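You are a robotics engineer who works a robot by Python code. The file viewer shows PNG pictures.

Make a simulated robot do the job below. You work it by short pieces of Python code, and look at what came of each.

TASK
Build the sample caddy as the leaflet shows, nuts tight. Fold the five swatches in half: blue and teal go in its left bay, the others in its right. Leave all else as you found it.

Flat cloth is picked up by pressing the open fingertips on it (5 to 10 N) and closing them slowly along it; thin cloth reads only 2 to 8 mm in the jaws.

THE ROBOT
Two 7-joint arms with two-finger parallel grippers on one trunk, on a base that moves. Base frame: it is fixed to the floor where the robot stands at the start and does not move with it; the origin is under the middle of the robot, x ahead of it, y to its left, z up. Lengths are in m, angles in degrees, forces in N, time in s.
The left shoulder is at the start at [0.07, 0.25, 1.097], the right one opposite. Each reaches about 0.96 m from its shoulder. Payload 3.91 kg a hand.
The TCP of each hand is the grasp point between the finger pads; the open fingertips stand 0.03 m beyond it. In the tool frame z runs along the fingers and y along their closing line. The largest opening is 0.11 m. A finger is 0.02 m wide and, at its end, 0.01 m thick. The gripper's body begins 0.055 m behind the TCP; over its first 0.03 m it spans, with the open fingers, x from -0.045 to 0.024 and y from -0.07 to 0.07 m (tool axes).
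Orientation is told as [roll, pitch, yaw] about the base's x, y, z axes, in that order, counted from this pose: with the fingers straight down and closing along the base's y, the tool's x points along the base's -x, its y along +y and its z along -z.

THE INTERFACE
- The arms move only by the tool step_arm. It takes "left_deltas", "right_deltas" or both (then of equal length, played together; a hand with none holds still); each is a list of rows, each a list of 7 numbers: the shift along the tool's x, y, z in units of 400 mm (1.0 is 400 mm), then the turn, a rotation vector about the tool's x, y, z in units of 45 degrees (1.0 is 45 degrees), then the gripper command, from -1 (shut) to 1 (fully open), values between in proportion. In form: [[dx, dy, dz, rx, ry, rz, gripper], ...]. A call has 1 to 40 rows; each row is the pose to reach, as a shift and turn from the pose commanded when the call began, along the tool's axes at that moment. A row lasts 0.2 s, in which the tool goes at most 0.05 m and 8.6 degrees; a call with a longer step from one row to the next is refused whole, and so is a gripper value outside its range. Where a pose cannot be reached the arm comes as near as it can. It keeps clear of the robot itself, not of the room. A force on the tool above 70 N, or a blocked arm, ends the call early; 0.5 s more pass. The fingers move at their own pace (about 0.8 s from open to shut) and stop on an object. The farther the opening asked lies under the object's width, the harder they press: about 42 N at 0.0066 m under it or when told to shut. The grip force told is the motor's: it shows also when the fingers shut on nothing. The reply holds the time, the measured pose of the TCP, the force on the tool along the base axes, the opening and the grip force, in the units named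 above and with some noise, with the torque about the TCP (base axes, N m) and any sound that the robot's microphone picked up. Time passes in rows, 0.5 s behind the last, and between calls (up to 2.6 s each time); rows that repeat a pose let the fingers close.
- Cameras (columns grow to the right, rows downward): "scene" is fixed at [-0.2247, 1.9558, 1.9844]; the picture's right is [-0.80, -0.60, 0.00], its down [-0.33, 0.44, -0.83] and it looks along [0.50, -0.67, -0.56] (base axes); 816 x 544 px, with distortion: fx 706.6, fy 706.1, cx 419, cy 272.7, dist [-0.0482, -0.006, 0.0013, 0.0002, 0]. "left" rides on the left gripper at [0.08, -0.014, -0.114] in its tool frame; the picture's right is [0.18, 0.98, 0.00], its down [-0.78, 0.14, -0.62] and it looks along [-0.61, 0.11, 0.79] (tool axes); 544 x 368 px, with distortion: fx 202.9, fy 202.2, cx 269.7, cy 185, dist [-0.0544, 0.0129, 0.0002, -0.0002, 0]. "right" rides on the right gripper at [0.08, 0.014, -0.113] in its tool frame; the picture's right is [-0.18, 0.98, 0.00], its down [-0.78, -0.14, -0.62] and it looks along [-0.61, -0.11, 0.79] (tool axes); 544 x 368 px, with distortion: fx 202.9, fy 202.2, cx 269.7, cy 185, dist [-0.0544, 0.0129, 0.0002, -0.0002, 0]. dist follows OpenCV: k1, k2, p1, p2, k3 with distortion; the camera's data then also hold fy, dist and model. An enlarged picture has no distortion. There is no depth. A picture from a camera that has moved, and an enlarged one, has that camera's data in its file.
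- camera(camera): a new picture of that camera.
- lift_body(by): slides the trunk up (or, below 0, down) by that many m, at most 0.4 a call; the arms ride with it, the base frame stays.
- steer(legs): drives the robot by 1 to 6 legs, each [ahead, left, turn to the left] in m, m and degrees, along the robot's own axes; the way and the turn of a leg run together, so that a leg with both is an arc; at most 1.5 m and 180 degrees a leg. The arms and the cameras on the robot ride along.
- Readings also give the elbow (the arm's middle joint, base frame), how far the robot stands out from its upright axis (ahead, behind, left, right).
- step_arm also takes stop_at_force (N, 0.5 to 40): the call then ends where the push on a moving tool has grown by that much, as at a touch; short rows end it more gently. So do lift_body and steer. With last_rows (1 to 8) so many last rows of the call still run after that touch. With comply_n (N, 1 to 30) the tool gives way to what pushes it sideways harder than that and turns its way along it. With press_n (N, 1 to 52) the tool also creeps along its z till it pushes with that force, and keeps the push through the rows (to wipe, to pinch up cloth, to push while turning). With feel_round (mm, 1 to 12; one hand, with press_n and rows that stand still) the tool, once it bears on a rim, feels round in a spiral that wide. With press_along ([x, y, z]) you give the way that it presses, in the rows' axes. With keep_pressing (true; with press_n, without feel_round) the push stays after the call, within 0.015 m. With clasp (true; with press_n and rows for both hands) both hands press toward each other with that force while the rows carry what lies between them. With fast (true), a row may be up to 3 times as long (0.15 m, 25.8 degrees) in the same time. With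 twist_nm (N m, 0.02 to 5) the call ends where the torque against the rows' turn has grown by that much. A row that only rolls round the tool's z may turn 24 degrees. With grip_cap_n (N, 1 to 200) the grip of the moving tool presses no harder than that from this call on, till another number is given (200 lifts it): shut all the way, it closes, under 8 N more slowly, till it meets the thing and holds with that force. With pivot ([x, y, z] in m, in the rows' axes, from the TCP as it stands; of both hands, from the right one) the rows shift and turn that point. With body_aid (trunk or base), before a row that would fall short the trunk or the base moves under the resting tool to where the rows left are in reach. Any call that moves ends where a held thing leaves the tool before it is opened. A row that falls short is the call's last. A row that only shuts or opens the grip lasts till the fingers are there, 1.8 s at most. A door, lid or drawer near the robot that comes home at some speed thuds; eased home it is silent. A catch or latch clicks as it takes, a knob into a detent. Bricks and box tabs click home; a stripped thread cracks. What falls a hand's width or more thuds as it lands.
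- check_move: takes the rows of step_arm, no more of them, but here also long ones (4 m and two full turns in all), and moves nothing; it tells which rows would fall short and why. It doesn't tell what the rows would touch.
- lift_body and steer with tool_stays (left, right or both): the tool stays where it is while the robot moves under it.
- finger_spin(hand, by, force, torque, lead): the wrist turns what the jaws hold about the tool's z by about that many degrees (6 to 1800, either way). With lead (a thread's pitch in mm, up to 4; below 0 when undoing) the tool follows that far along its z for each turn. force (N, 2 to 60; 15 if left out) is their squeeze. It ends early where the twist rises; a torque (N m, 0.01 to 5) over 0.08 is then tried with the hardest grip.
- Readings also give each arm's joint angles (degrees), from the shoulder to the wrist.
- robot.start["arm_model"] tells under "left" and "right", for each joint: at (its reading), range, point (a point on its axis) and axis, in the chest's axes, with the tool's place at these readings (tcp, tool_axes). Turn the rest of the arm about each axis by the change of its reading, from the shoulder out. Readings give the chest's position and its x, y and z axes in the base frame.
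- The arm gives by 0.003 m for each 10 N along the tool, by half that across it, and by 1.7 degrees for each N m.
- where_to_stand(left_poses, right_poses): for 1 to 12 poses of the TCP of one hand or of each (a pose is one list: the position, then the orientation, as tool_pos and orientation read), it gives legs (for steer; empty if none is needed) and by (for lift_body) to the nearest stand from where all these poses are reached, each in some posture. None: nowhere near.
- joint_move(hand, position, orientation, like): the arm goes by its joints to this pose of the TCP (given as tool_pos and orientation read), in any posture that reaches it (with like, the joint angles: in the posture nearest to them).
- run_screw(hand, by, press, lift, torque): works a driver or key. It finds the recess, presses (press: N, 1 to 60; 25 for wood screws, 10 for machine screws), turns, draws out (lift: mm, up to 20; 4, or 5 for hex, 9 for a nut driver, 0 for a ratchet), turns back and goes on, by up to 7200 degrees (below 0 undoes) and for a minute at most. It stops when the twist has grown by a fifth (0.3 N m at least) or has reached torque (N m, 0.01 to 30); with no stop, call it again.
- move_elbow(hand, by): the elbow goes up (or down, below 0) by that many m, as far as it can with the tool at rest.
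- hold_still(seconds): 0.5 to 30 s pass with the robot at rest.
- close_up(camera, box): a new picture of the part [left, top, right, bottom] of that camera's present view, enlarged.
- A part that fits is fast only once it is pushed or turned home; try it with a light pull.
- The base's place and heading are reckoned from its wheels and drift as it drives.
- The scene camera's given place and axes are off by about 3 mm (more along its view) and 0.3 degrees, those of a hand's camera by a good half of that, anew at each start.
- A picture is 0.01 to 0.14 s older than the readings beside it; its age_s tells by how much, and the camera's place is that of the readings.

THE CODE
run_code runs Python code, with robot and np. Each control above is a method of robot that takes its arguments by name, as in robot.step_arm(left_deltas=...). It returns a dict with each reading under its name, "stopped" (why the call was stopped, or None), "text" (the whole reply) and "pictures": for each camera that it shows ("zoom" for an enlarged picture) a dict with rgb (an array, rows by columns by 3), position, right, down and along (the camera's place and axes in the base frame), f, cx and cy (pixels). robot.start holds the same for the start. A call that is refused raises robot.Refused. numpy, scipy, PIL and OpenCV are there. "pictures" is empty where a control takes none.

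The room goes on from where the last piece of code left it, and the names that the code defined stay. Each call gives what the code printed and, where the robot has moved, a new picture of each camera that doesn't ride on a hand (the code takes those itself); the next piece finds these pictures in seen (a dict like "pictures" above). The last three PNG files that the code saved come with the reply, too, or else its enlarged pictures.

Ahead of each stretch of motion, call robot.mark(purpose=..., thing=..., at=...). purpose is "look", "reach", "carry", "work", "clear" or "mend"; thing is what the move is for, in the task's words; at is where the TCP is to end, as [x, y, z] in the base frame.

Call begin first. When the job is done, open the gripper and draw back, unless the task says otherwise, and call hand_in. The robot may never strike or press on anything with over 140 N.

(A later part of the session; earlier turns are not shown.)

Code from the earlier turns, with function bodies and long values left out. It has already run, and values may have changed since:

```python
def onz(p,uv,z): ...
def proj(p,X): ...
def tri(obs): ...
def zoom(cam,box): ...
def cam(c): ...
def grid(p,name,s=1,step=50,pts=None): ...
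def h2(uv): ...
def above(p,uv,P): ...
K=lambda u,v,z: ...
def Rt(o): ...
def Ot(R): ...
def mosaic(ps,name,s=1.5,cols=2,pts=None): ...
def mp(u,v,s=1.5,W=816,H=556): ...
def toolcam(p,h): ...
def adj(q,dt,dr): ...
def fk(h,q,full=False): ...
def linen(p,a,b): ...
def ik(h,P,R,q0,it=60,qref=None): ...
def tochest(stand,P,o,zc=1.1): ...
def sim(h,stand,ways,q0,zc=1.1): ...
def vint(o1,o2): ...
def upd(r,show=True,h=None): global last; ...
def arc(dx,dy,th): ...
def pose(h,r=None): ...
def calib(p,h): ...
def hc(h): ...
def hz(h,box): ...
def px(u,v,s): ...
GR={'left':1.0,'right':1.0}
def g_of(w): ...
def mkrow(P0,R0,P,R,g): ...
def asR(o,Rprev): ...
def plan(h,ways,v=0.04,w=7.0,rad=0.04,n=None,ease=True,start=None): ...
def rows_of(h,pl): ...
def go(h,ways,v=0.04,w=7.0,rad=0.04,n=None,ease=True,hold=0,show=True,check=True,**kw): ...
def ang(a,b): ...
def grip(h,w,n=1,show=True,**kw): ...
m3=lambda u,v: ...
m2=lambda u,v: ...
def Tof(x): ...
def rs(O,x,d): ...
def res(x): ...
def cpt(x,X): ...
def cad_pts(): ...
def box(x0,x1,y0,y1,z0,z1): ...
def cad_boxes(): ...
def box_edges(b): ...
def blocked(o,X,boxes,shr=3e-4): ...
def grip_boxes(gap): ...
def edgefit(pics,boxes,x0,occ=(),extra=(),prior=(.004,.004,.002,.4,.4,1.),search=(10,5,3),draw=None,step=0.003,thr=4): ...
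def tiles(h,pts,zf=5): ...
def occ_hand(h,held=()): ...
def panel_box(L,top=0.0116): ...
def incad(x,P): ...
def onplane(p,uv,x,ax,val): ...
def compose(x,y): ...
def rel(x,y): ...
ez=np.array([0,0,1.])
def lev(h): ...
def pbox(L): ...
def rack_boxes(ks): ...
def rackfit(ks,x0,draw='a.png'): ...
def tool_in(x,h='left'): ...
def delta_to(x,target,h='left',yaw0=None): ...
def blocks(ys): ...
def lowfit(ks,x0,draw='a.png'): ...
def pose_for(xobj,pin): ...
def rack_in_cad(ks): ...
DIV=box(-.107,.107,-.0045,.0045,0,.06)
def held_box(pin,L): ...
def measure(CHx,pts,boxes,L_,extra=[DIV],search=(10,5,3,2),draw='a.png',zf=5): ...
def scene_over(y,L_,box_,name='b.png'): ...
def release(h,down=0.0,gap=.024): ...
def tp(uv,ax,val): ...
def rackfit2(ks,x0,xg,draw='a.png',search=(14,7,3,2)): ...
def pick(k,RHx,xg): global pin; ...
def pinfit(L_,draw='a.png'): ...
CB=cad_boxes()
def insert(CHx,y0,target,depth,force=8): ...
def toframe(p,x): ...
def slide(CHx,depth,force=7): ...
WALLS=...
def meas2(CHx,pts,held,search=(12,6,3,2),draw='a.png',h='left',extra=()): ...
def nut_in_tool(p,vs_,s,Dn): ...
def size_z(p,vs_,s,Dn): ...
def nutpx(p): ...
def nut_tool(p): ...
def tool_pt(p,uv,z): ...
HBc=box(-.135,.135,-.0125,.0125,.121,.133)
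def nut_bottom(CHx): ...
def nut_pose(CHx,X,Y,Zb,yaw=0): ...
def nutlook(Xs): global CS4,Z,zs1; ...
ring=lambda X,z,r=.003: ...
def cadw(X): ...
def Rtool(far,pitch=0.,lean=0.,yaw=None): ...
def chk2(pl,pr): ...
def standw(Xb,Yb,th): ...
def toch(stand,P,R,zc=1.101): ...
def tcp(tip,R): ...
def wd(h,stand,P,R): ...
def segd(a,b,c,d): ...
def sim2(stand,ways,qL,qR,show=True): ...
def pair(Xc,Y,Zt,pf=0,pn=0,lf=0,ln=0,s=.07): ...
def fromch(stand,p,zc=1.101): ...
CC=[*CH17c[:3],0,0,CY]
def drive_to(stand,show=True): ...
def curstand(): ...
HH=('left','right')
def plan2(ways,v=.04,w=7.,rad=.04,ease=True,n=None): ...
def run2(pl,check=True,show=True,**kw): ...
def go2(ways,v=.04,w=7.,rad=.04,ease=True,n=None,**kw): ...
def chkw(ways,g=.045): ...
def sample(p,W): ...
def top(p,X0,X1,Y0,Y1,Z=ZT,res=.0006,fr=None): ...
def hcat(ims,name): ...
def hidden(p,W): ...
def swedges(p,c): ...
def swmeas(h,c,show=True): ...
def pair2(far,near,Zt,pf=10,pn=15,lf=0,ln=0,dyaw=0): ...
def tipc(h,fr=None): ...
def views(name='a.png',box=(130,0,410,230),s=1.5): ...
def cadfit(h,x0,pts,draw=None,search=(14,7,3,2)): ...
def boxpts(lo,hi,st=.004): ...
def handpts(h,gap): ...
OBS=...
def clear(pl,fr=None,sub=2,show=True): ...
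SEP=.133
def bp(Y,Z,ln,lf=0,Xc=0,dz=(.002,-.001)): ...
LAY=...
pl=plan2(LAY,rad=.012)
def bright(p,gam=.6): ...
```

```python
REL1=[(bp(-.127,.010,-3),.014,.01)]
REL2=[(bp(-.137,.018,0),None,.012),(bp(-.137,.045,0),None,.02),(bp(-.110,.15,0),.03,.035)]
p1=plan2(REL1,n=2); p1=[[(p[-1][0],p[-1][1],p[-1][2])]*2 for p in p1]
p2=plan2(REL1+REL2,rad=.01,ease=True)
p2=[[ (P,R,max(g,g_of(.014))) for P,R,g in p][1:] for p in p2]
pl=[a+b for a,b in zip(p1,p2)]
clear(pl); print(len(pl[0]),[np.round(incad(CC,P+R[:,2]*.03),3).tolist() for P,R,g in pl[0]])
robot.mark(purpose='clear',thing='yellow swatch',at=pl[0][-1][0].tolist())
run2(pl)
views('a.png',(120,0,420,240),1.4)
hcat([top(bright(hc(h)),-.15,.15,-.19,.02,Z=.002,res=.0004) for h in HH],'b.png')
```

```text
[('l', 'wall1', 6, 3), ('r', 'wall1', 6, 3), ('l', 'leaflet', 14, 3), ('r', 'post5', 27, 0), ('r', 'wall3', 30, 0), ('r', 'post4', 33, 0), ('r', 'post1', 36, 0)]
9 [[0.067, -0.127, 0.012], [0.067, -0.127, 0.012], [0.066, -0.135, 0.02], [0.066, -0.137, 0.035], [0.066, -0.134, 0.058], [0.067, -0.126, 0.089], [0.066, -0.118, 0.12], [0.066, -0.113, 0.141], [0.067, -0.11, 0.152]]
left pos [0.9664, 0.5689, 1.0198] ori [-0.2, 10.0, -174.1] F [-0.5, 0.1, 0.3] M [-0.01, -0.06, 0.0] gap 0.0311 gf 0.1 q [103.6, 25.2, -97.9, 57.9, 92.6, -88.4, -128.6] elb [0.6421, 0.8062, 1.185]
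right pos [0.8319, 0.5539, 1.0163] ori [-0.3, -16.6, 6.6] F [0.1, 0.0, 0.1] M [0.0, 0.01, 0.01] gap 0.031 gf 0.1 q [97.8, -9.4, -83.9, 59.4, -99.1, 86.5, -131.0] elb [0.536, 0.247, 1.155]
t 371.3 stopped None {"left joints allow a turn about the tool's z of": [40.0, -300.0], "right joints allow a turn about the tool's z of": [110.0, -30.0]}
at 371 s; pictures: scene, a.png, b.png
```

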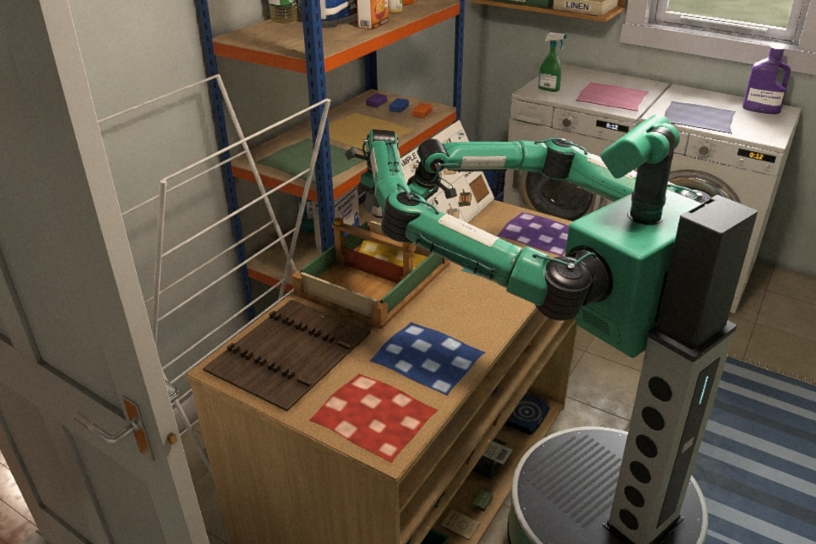

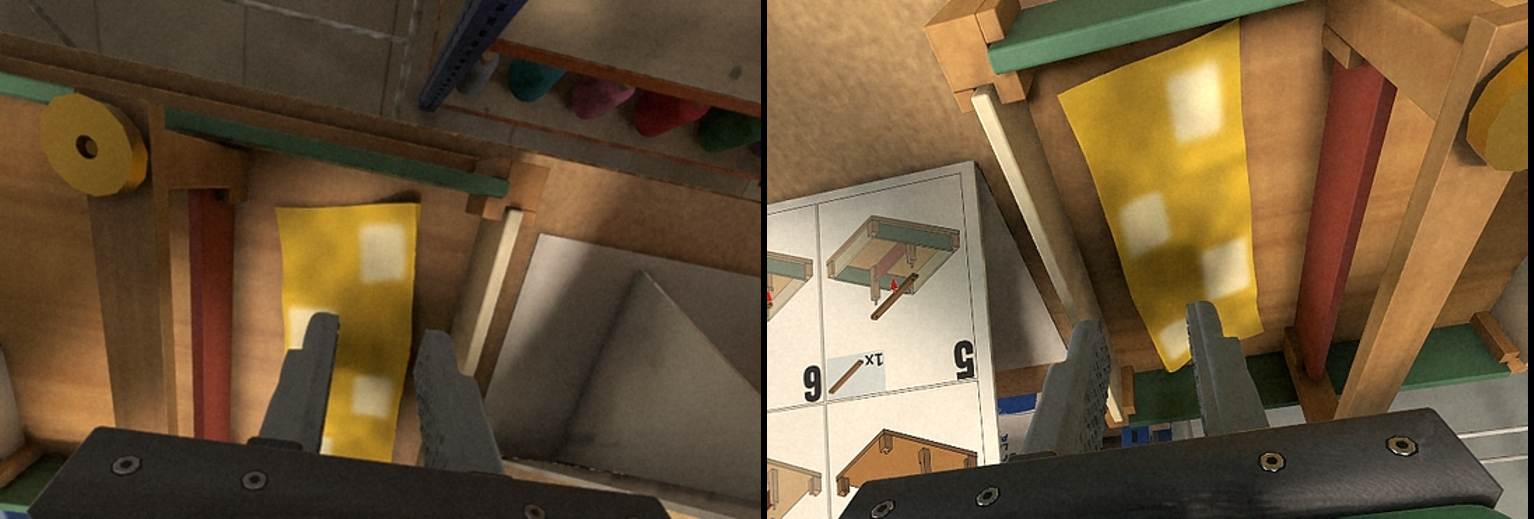

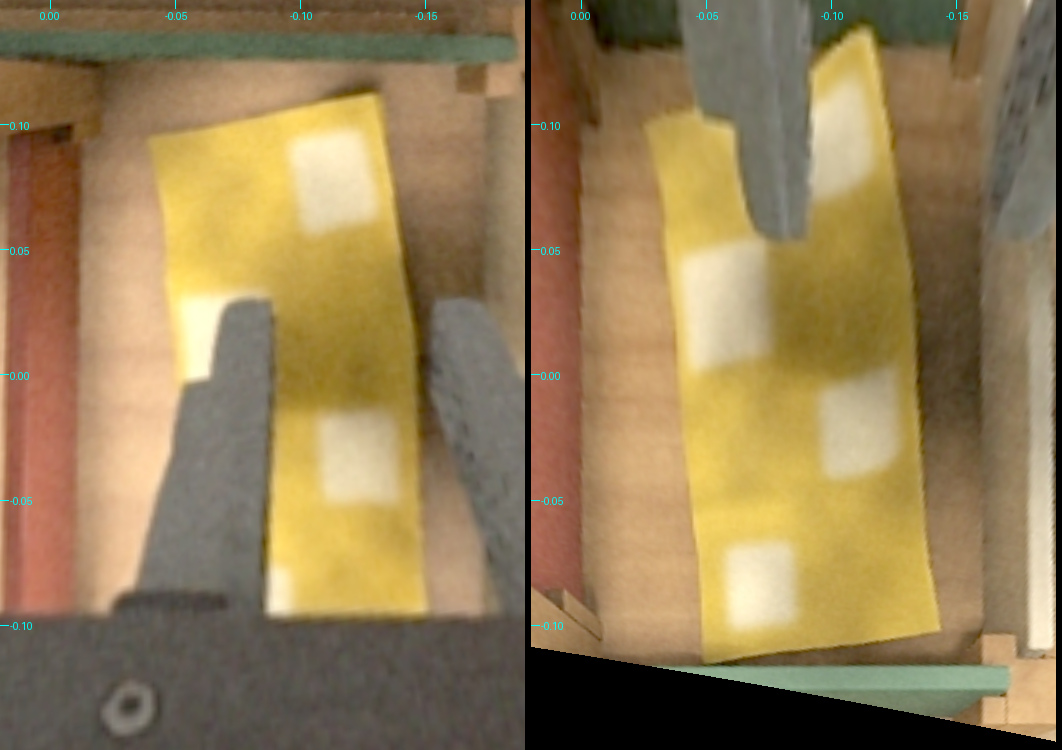

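```python
grid(bright(zoom('scene',[335,215,445,288])),'c.png',1.7)
grid(bright(hz('left',[215,70,305,150])),'a.png',2.2)
grid(bright(hz('right',[245,110,335,190])),'b.png',2.2)
```

```text
at 371 s; pictures: c.png, a.png, b.png
```

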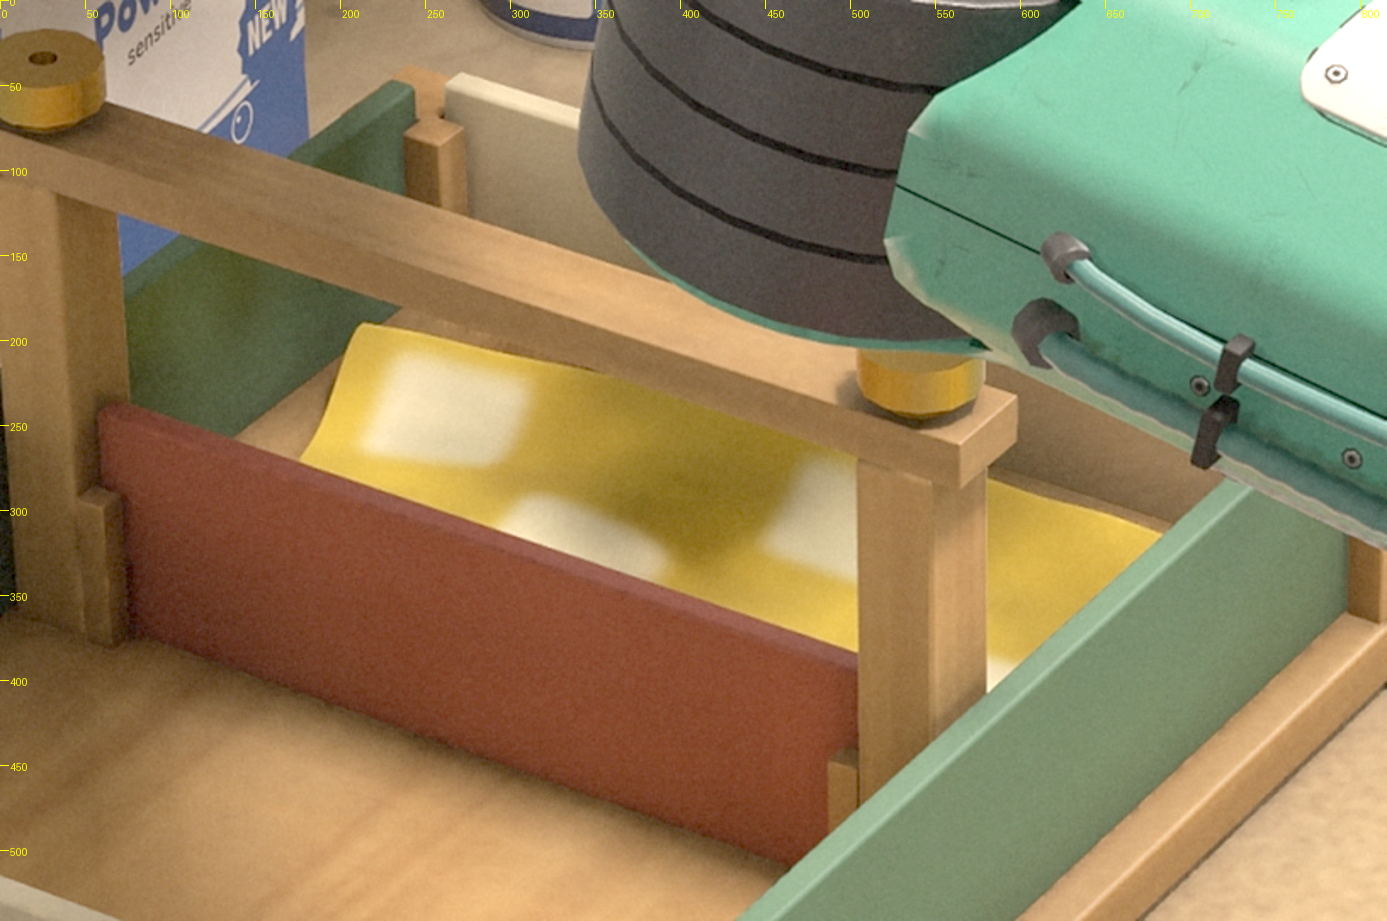

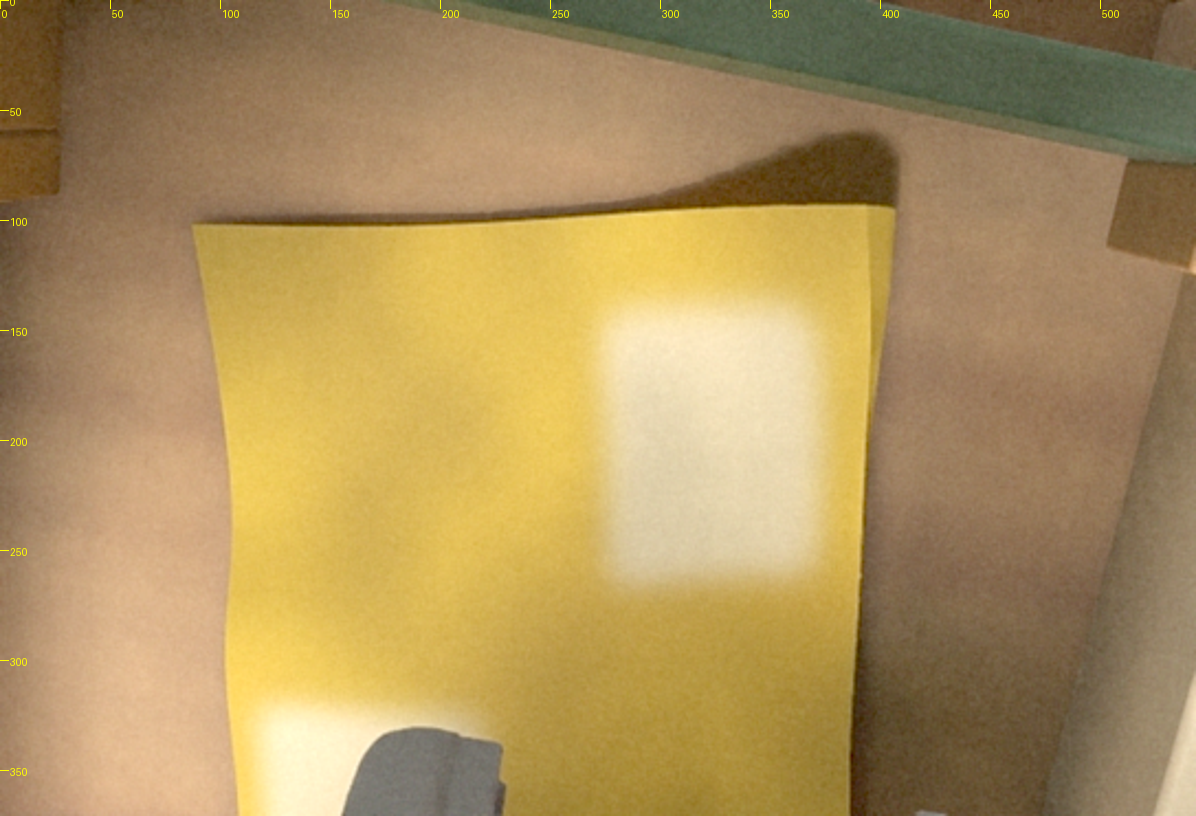

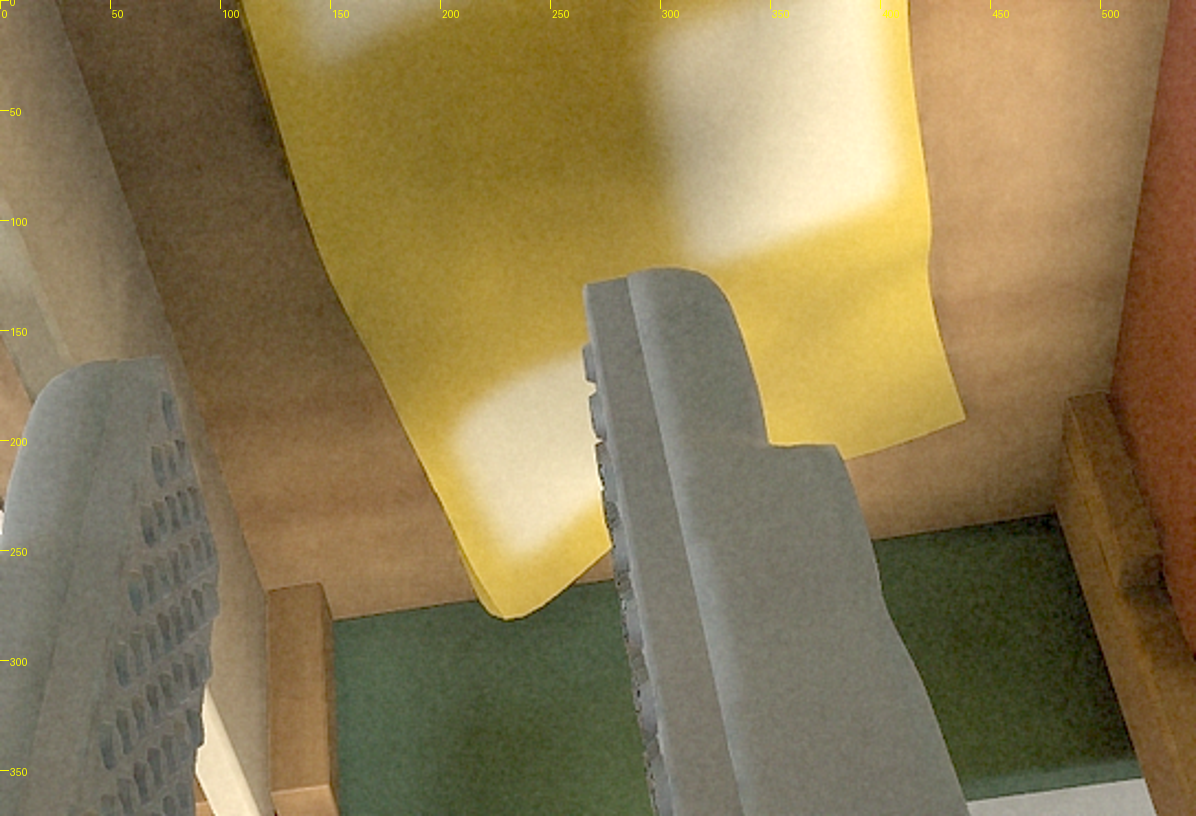

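```python
PF,PN=10,16
def hover(c,name,pre=()):
    A=pair2((c[0]+.07,c[1]-.005),(c[0]-.07,c[1]+.005),.025,PF,PN,dyaw=-2.5)
    pl=plan2(list(pre)+[(A,.045)],rad=.08); clear(pl)
    robot.mark(purpose='reach',thing=name+' swatch',at=A[0][0].tolist()); run2(pl)
    return look(c)
def look(c):
    ims=[];E={}
    for h in HH:
        p,E[h]=swmeas(h,c); ims.append(top(p,c[0]-.16,c[0]+.16,c[1]-.145,c[1]+.145))
    hcat(ims,'a.png'); return E
E=hover([-.311,-.264],'teal',[(pair2((-.2,-.2),(-.34,-.2),.13,PF,PN),.045)])
```

```text
[('l', 'leaflet', 54, 1), ('l', 'post1', 70, 9), ('r', 'nutN', 70, 0), ('l', 'wall3', 71, 8), ('l', 'post2', 73, 9), ('l', 'post3', 74, 9), ('r', 'handle', 75, 0)]
left pos [0.6798, 0.3743, 0.8922] ori [0.1, 10.1, -175.6] F [-0.6, -0.3, 0.1] M [0.04, -0.06, 0.02] gap 0.0452 gf 0.1 q [98.6, 14.3, -102.4, 99.2, 85.8, -81.1, -77.0] elb [0.652, 0.7288, 1.1559]
right pos [0.536, 0.3684, 0.8909] ori [0.2, -16.2, 4.1] F [0.1, 0.2, 0.2] M [-0.01, 0.03, 0.01] gap 0.0439 gf 0.1 q [85.3, 31.1, -90.2, 133.2, -111.7, 88.8, -95.4] elb [0.4379, -0.011, 1.0729]
t 374.3 stopped None {"left joints allow a turn about the tool's z of": [90.0, -250.0], "right joints allow a turn about the tool's z of": [280.0, -80.0]}
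left L [  nan   nan   nan   nan   nan   nan   nan -179. -179. -179. -177.]
left R [  nan   nan   nan   nan   nan   nan   nan   nan   nan -365. -364.]
left far [-208. -205. -202. -200. -198. -198. -198. -199. -201. -202. -202.]
left near [nan nan nan nan nan nan nan nan nan nan nan]
   midY [   nan    nan    nan    nan    nan    nan    nan    nan    nan -271.8 -270.6] width 0.186 midX [nan nan nan nan nan nan nan nan nan nan nan]
right L [-163. -164. -165. -165. -166.   nan   nan   nan   nan   nan   nan]
right R [-345. -346. -348.   nan   nan   nan   nan   nan   nan   nan   nan]
right far [nan nan nan nan nan nan nan nan nan nan nan]
right near [-430. -428. -426. -426. -426. -426. -426. -426. -424. -424. -424.]
   midY [-254.4 -255.  -256.4    nan    nan    nan    nan    nan    nan    nan    nan] width 0.182 midX [nan nan nan nan nan nan nan nan nan nan nan]
at 374 s; pictures: scene, a.png
```

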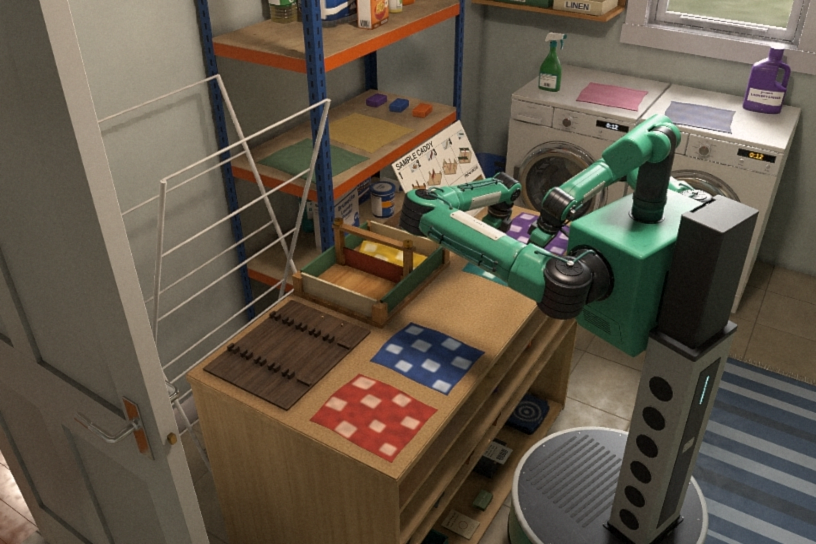

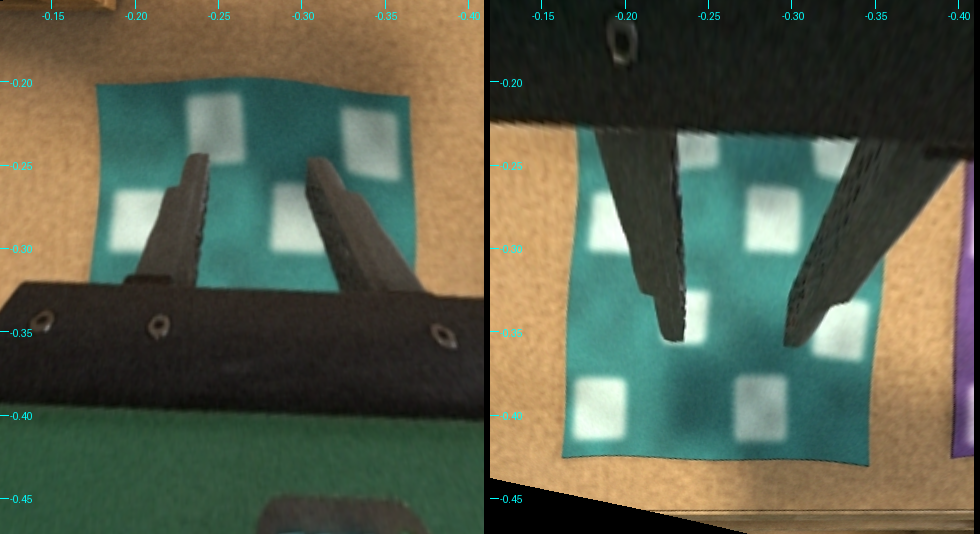

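```python
def pinch(far,near,name,dyaw=-2.5,z=(-.007,-.011)):
    A=pair2(far,near,z,PF,PN,dyaw=dyaw)
    robot.mark(purpose='reach',thing=name+' swatch',at=(A[0][0]-ez*.005).tolist())
    go2([(A,None)],v=.02,show=False)
    robot.mark(purpose='work',thing=name+' swatch',at=(A[0][0]-ez*.005).tolist())
    rows=[[0,0,0,0,0,0,g_of(w)] for w in (.045,)*5+(.040,.035,.030,.025,.020,.015,.010,.005,0)]
    r=robot.step_arm(left_deltas=rows,right_deltas=rows,press_n=7); upd(r); GR['left']=GR['right']=-1
    print(tipc('left'),tipc('right')); c=(np.array(far)+near)/2
    views('b.png'); hcat([top(hc(h),c[0]-.16,c[0]+.16,c[1]-.145,c[1]+.145) for h in HH],'a.png')
pinch((-.246,-.2755),(-.384,-.2605),'teal')
```

```text
left pos [0.6765, 0.368, 0.8558] ori [0.3, 10.0, -175.9] F [-2.5, 0.5, 9.3] M [0.04, 0.04, 0.01] gap 0.0022 gf 42.1 q [95.1, 13.1, -103.9, 98.0, 82.4, -79.2, -76.4] elb [0.6549, 0.72, 1.1321]
right pos [0.5354, 0.3687, 0.8512] ori [0.3, -16.1, 3.9] F [0.5, 2.6, 4.6] M [0.06, 0.05, 0.0] gap 0.002 gf 42.1 q [81.5, 31.3, -93.8, 132.2, -117.7, 86.5, -95.4] elb [0.4341, -0.011, 1.048]
t 380.2 stopped None {'left_mean force': [-0.63, -0.37, 6.1], 'right_mean force': [-0.45, 1.33, 6.25], "left joints allow a turn about the tool's z of": [90.0, -260.0], "right joints allow a turn about the tool's z of": [290.0, -90.0]}
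[-0.2445 -0.2762 -0.0121] [-0.3815 -0.2594 -0.016 ]
at 380 s; pictures: scene, b.png, a.png
```

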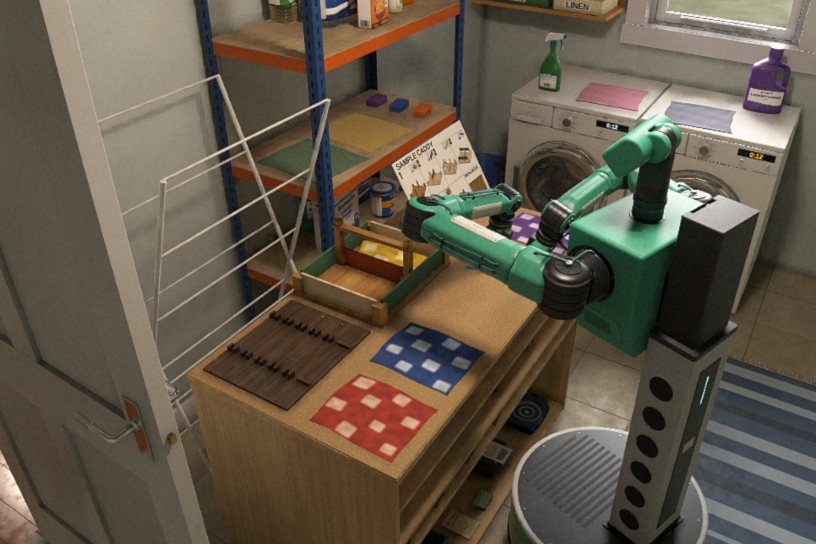

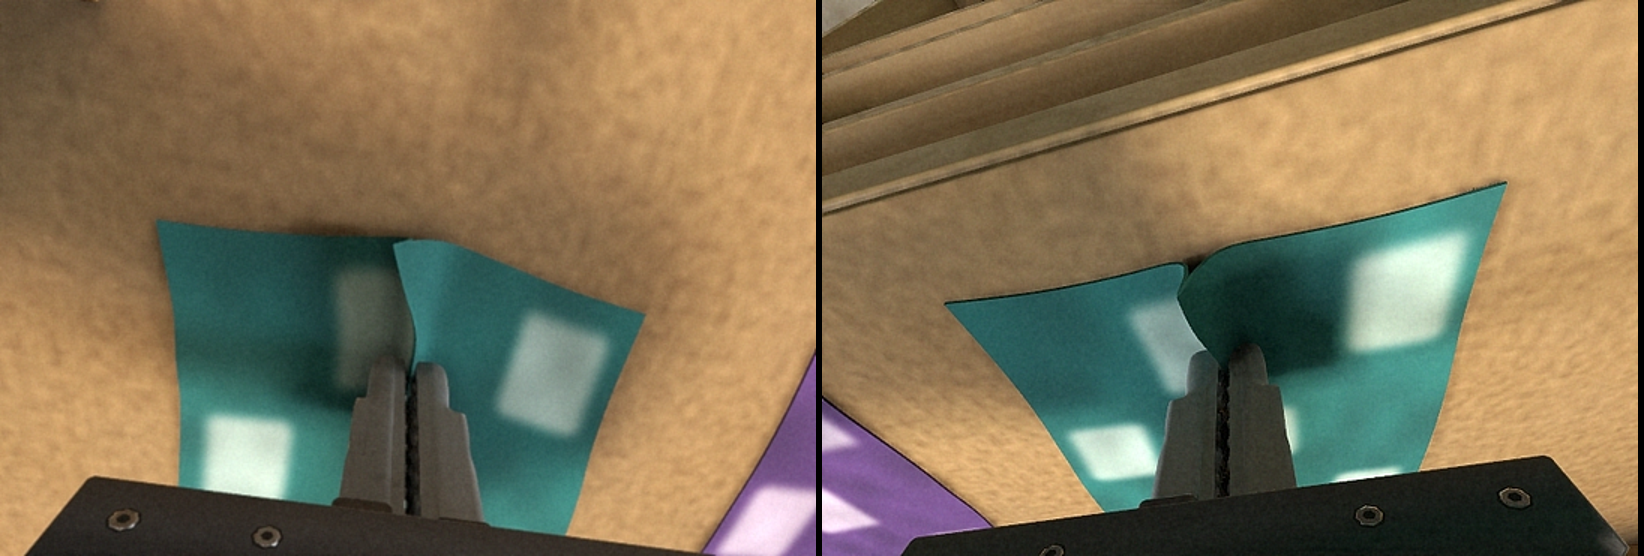

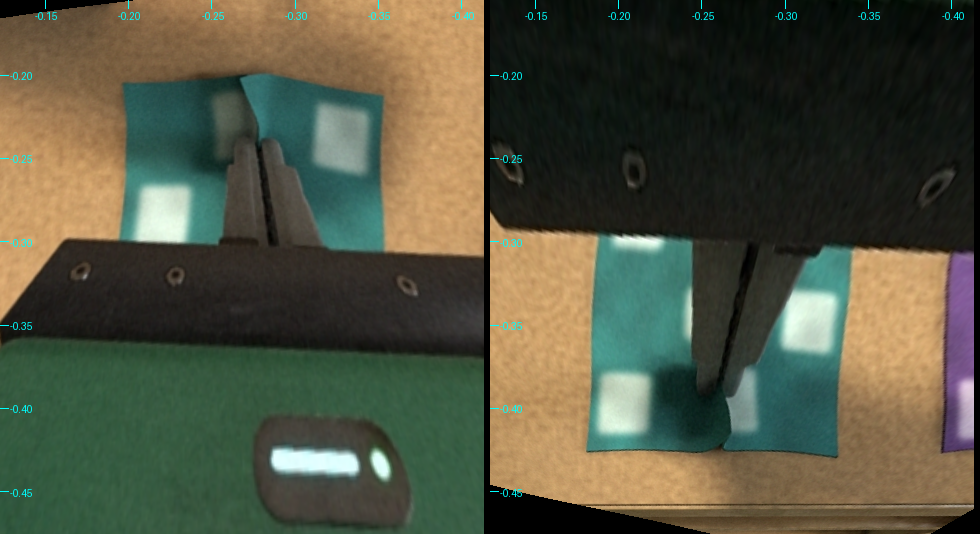

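```python
def lift(name,Yto,at,Xc=-.31):
    global SEP
    tl,tr=tipc('left'),tipc('right'); d=(tl-tr)[:2]; SEP=np.linalg.norm(d)-.005; d=d/np.linalg.norm(d)*.0015
    A=pair2(tl[:2]-d,tr[:2]+d,(tl[2]+.08,tr[2]+.08),PF,PN,dyaw=-2.5)
    B=pair2((Xc+SEP/2,Yto),(Xc-SEP/2,Yto),(.165,.161),PF,PN)
    robot.mark(purpose='carry',thing=name+' swatch',at=cadw(at).tolist())
    pl=plan2([(A,None,.022),(B,None,.035)],rad=.04); clear(pl); run2(pl); print('SEP',SEP)
lift('teal',-.155,[.065,.122,.04])
SL=standw(-.775,.14,-20)
drive_to(SL)
print(tipc('left'),tipc('right'))
views('b.png',(60,0,480,250),1.4)
```

```text
[('l', 'post1', 100, 0), ('l', 'post2', 108, 0), ('l', 'post3', 110, 0), ('l', 'wall1', 112, 0), ('l', 'post4', 114, 0), ('l', 'wall3', 116, 0), ('l', 'post5', 124, 0)]
left pos [0.6639, 0.4875, 1.0304] ori [-0.3, 9.9, -173.9] F [-0.4, -0.3, 0.1] M [0.05, -0.03, -0.01] gap 0.0022 gf 42.0 q [110.2, 30.6, -94.1, 112.6, 97.9, -91.8, -79.4] elb [0.623, 0.8451, 1.2231]
right pos [0.5293, 0.4735, 1.0245] ori [-0.4, -15.8, 6.5] F [0.3, -0.3, -0.1] M [0.03, 0.04, 0.01] gap 0.002 gf 41.9 q [98.0, 12.9, -77.7, 124.5, -92.3, 97.8, -88.7] elb [0.5029, 0.0958, 1.161]
t 382.8 stopped None {"left joints allow a turn about the tool's z of": [90.0, -270.0], "right joints allow a turn about the tool's z of": [160.0, -80.0]}
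SEP 0.1330231718894119
left pos [0.6401, 0.6959, 1.0285] ori [-0.2, 9.8, -173.8] F [-0.4, 0.1, -0.2] M [0.0, -0.04, -0.01] gap 0.0022 gf 42.0 q [109.5, 31.5, -94.4, 111.8, 97.5, -91.3, -80.9] elb [0.598, 1.0591, 1.218]
right pos [0.5053, 0.6817, 1.0237] ori [-0.4, -15.8, 6.6] F [0.2, 0.0, 0.1] M [0.01, 0.04, 0.0] gap 0.002 gf 42.0 q [97.8, 12.2, -78.2, 122.7, -92.7, 97.7, -89.8] elb [0.4819, 0.3088, 1.159]
t 385.2 stopped None {}
base [0.1039, 0.7228, -13.2] aim [  0.1075   0.7217 -13.5   ]
[-0.2436  0.0542  0.1605] [-0.3761  0.0551  0.1564]
at 386 s; pictures: scene, b.png
```

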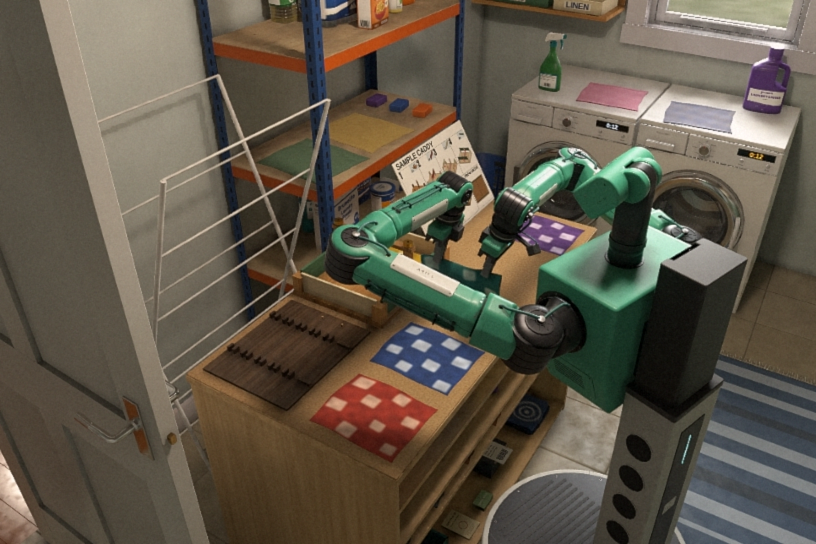

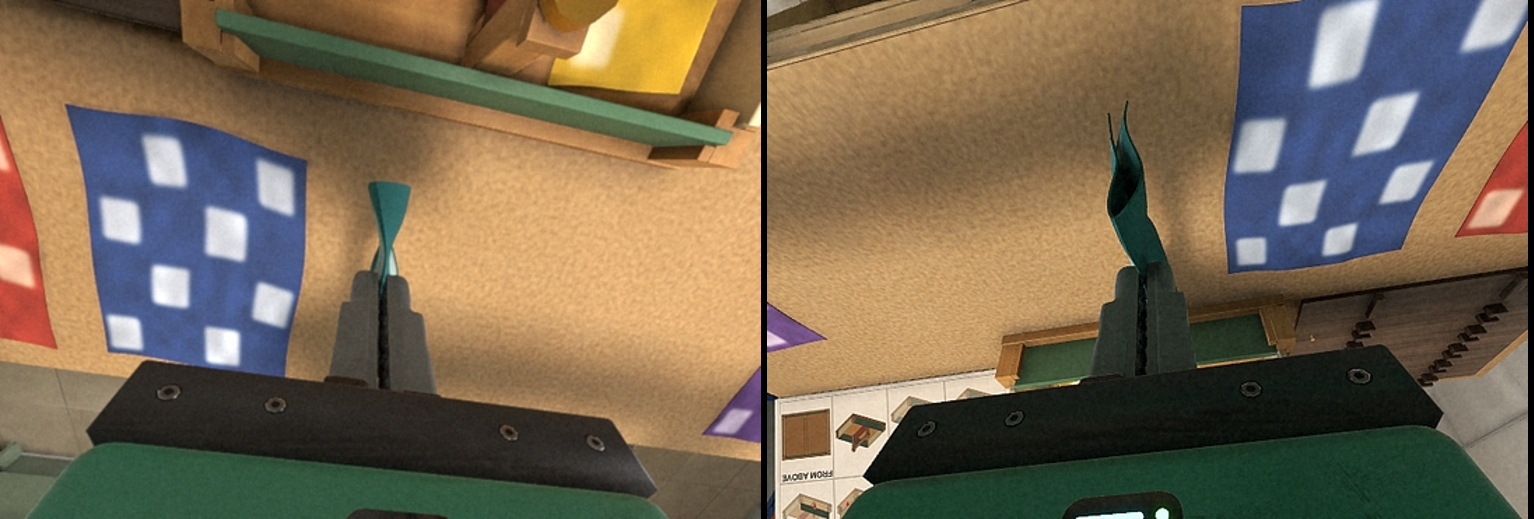

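```python
CL=cadfit('left',np.array(CC),[[-.135,-.15,.03],[-.12,0,.1],[-.135,.15,.03]],'a.png')
CR=cadfit('right',np.array(CC),[[-.135,-.15,.03],[-.135,.15,.03]],'b.png')
print(tipc('left',CL),tipc('right',CR)); print(tipc('left'),tipc('right'))
grid(bright(zoom('scene',[400,220,536,311])),'c.png',1.5)
```

```text
fit [ 0.8886  0.6685  0.8364 -0.0127  1.1906  6.1143] n 418 med 0.48
fit [ 0.8888  0.6782  0.8381 -0.2272 -0.1158  6.5508] n 136 med 0.39
[-0.2424  0.0538  0.1576] [-0.3721  0.0464  0.1577]
[-0.2436  0.0542  0.1605] [-0.3761  0.0551  0.1564]
at 386 s; pictures: a.png, b.png, c.png
```

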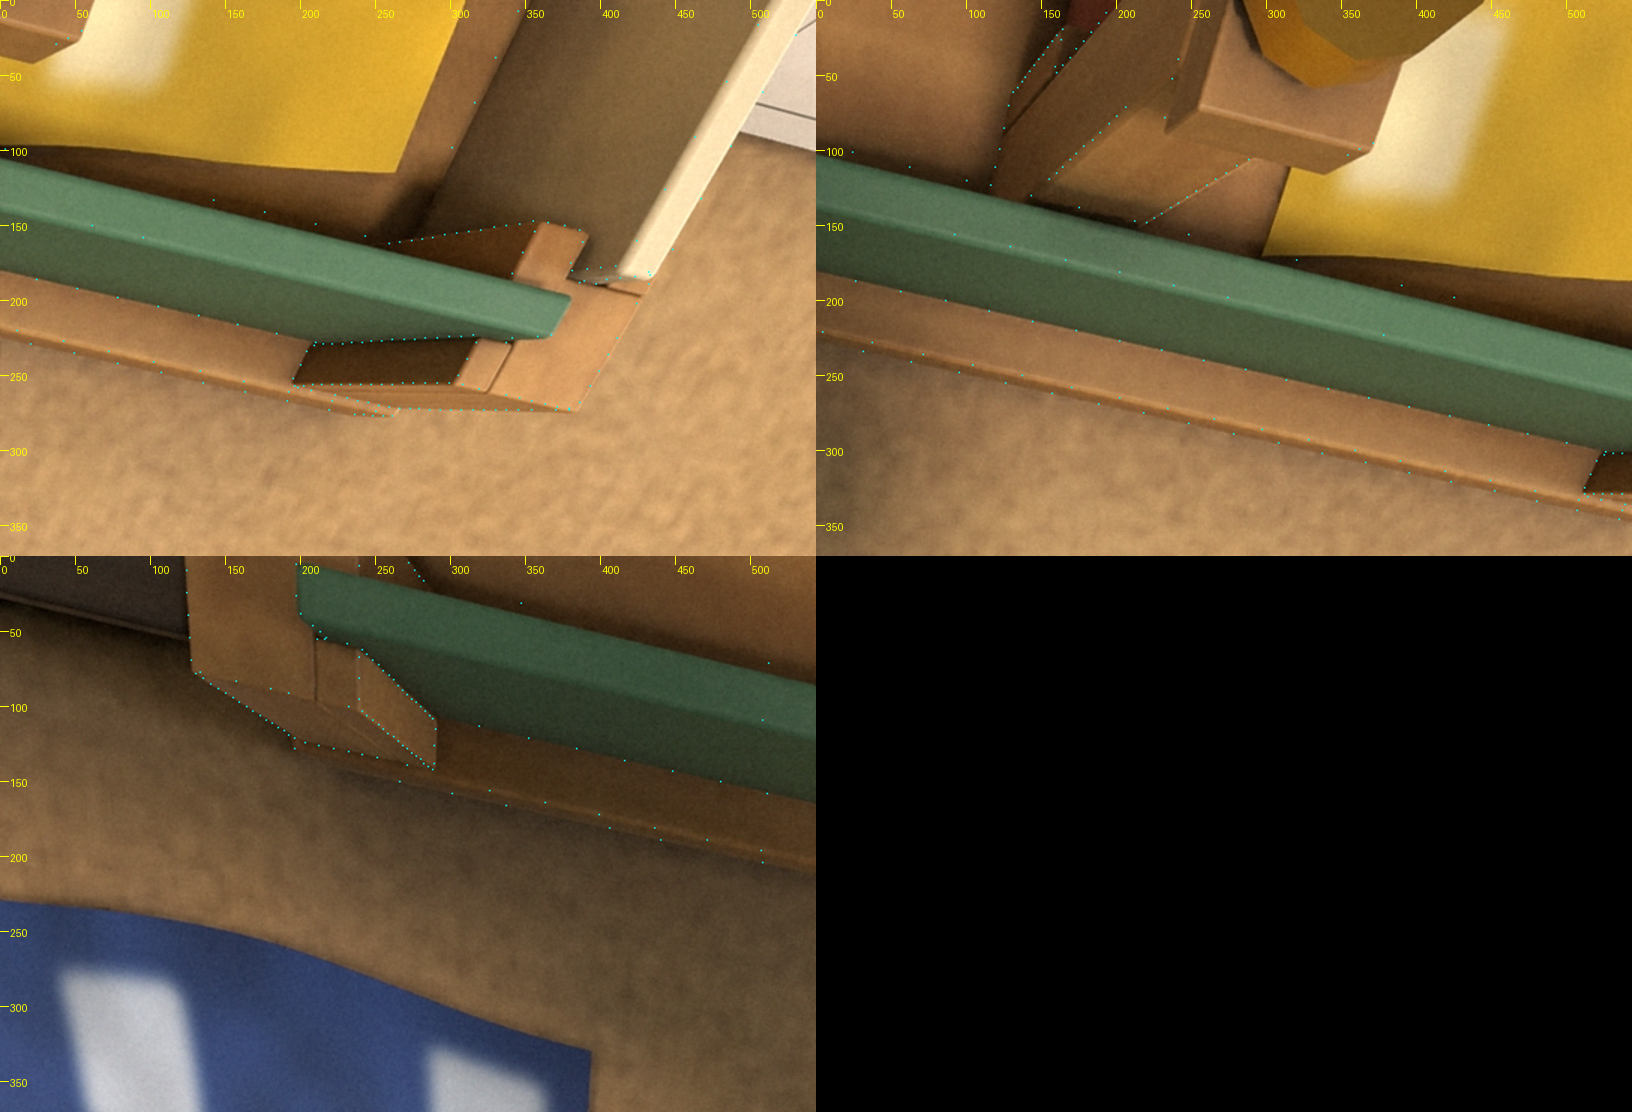

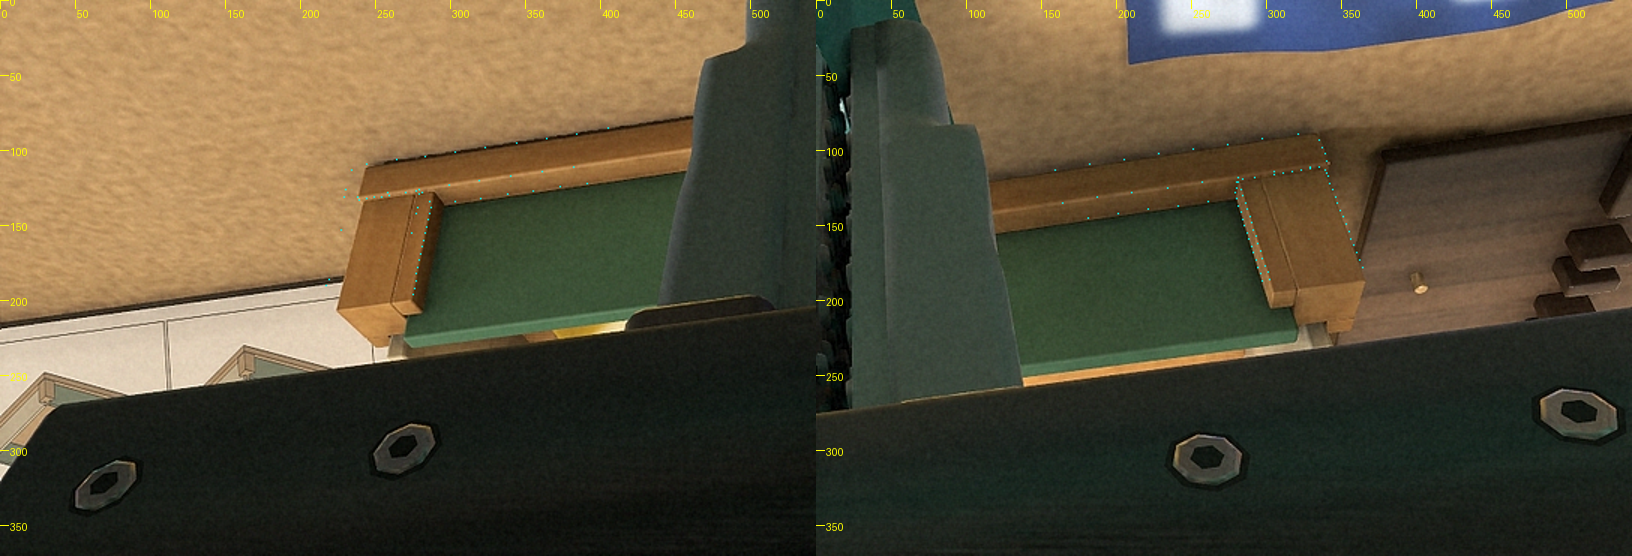

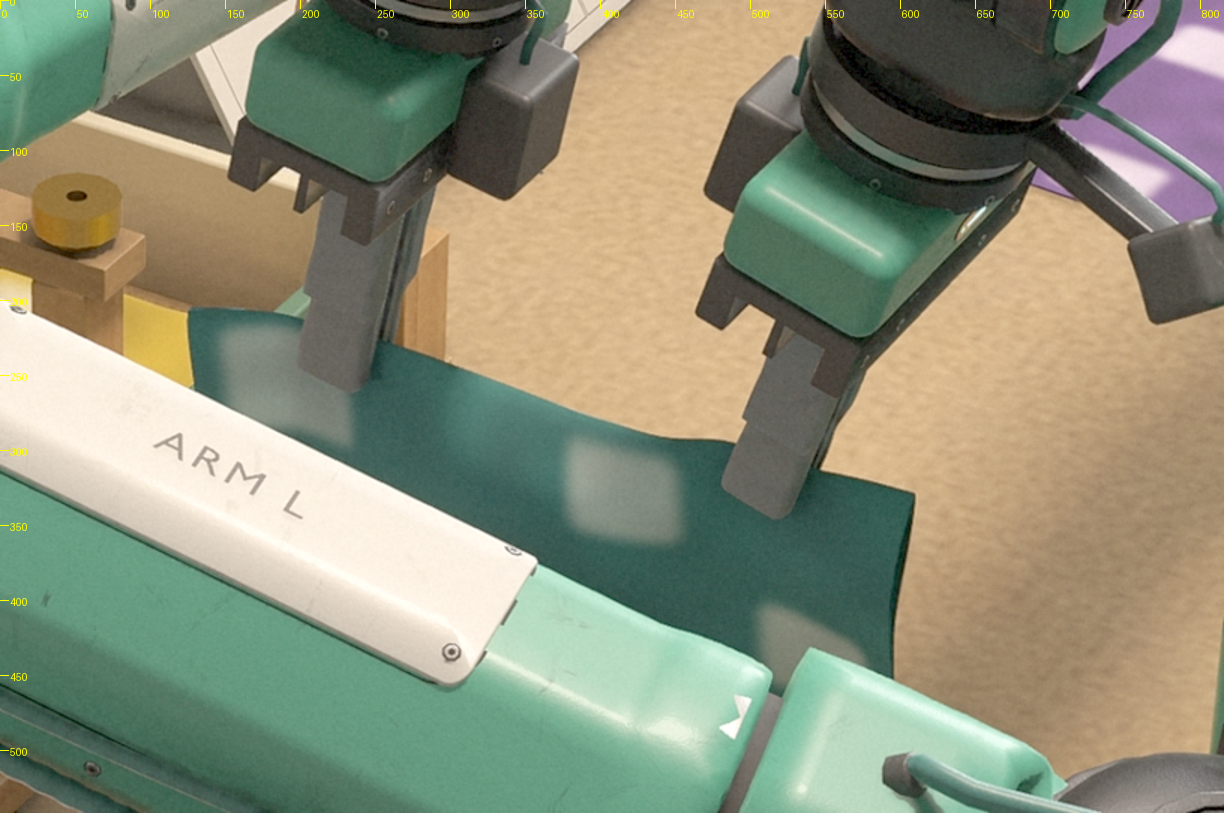

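```python
OFF=np.array([0.,0.])
def bq(s,Y,Z,lean,dz=(.002,-.001)):
    lf=lean if s>0 else 0
    return pair2((OFF[0]+SEP/2,OFF[1]+s*Y),(OFF[0]-SEP/2,OFF[1]+s*Y),(Z+dz[0],Z+dz[1]),PF,PN,s*lf,s*lean)
def layplan(s,up=0.,pre=()):
    return plan2(list(pre)+[(bq(s,.054,.158+up,8),None,.04),(bq(s,.046,.105+up,12),None,.022),(bq(s,.049,.081+up,12),None,.012),(bq(s,.075,.069+up,12),None,.010),(bq(s,.100,.043+up,9),None,.010),(bq(s,.122,.010+up,5),None,.010)],rad=.015)
pl=layplan(1); print(len(pl[0])); clear(pl)
robot.mark(purpose='carry',thing='teal swatch',at=pl[0][-1][0].tolist())
run2(pl)
print(tipc('left'),tipc('right'))
views('a.png',(120,0,420,240),1.4)
grid(bright(zoom('scene',[285,215,431,312])),'c.png',1.7)
```

```text
24
[('r', 'nutN', 14, 13), ('r', 'wall0', 21, 23), ('r', 'handle', 22, 10), ('l', 'handle', 23, 10), ('l', 'wall0', 23, 23), ('r', 'post11', 30, 23), ('l', 'nutN', 31, 3)]
left pos [0.9402, 0.8014, 0.8812] ori [5.3, 9.8, -172.7] F [-0.3, 0.4, 0.3] M [-0.07, -0.02, 0.0] gap 0.0022 gf 42.3 q [90.9, 31.2, -96.4, 62.1, 88.5, -74.6, -128.3] elb [0.617, 1.053, 1.1051]
right pos [0.8044, 0.7857, 0.8776] ori [-5.5, -16.0, 7.9] F [0.1, 0.2, 0.3] M [-0.01, 0.01, -0.01] gap 0.002 gf 42.1 q [87.8, -16.0, -93.1, 52.5, -106.1, 79.7, -129.9] elb [0.5141, 0.501, 1.0872]
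t 391.3 stopped None {"left joints allow a turn about the tool's z of": [40.0, -300.0], "right joints allow a turn about the tool's z of": [160.0, -40.0]}
[0.0665 0.1223 0.0134] [-0.067   0.1221  0.0105]
at 391 s; pictures: scene, a.png, c.png
```

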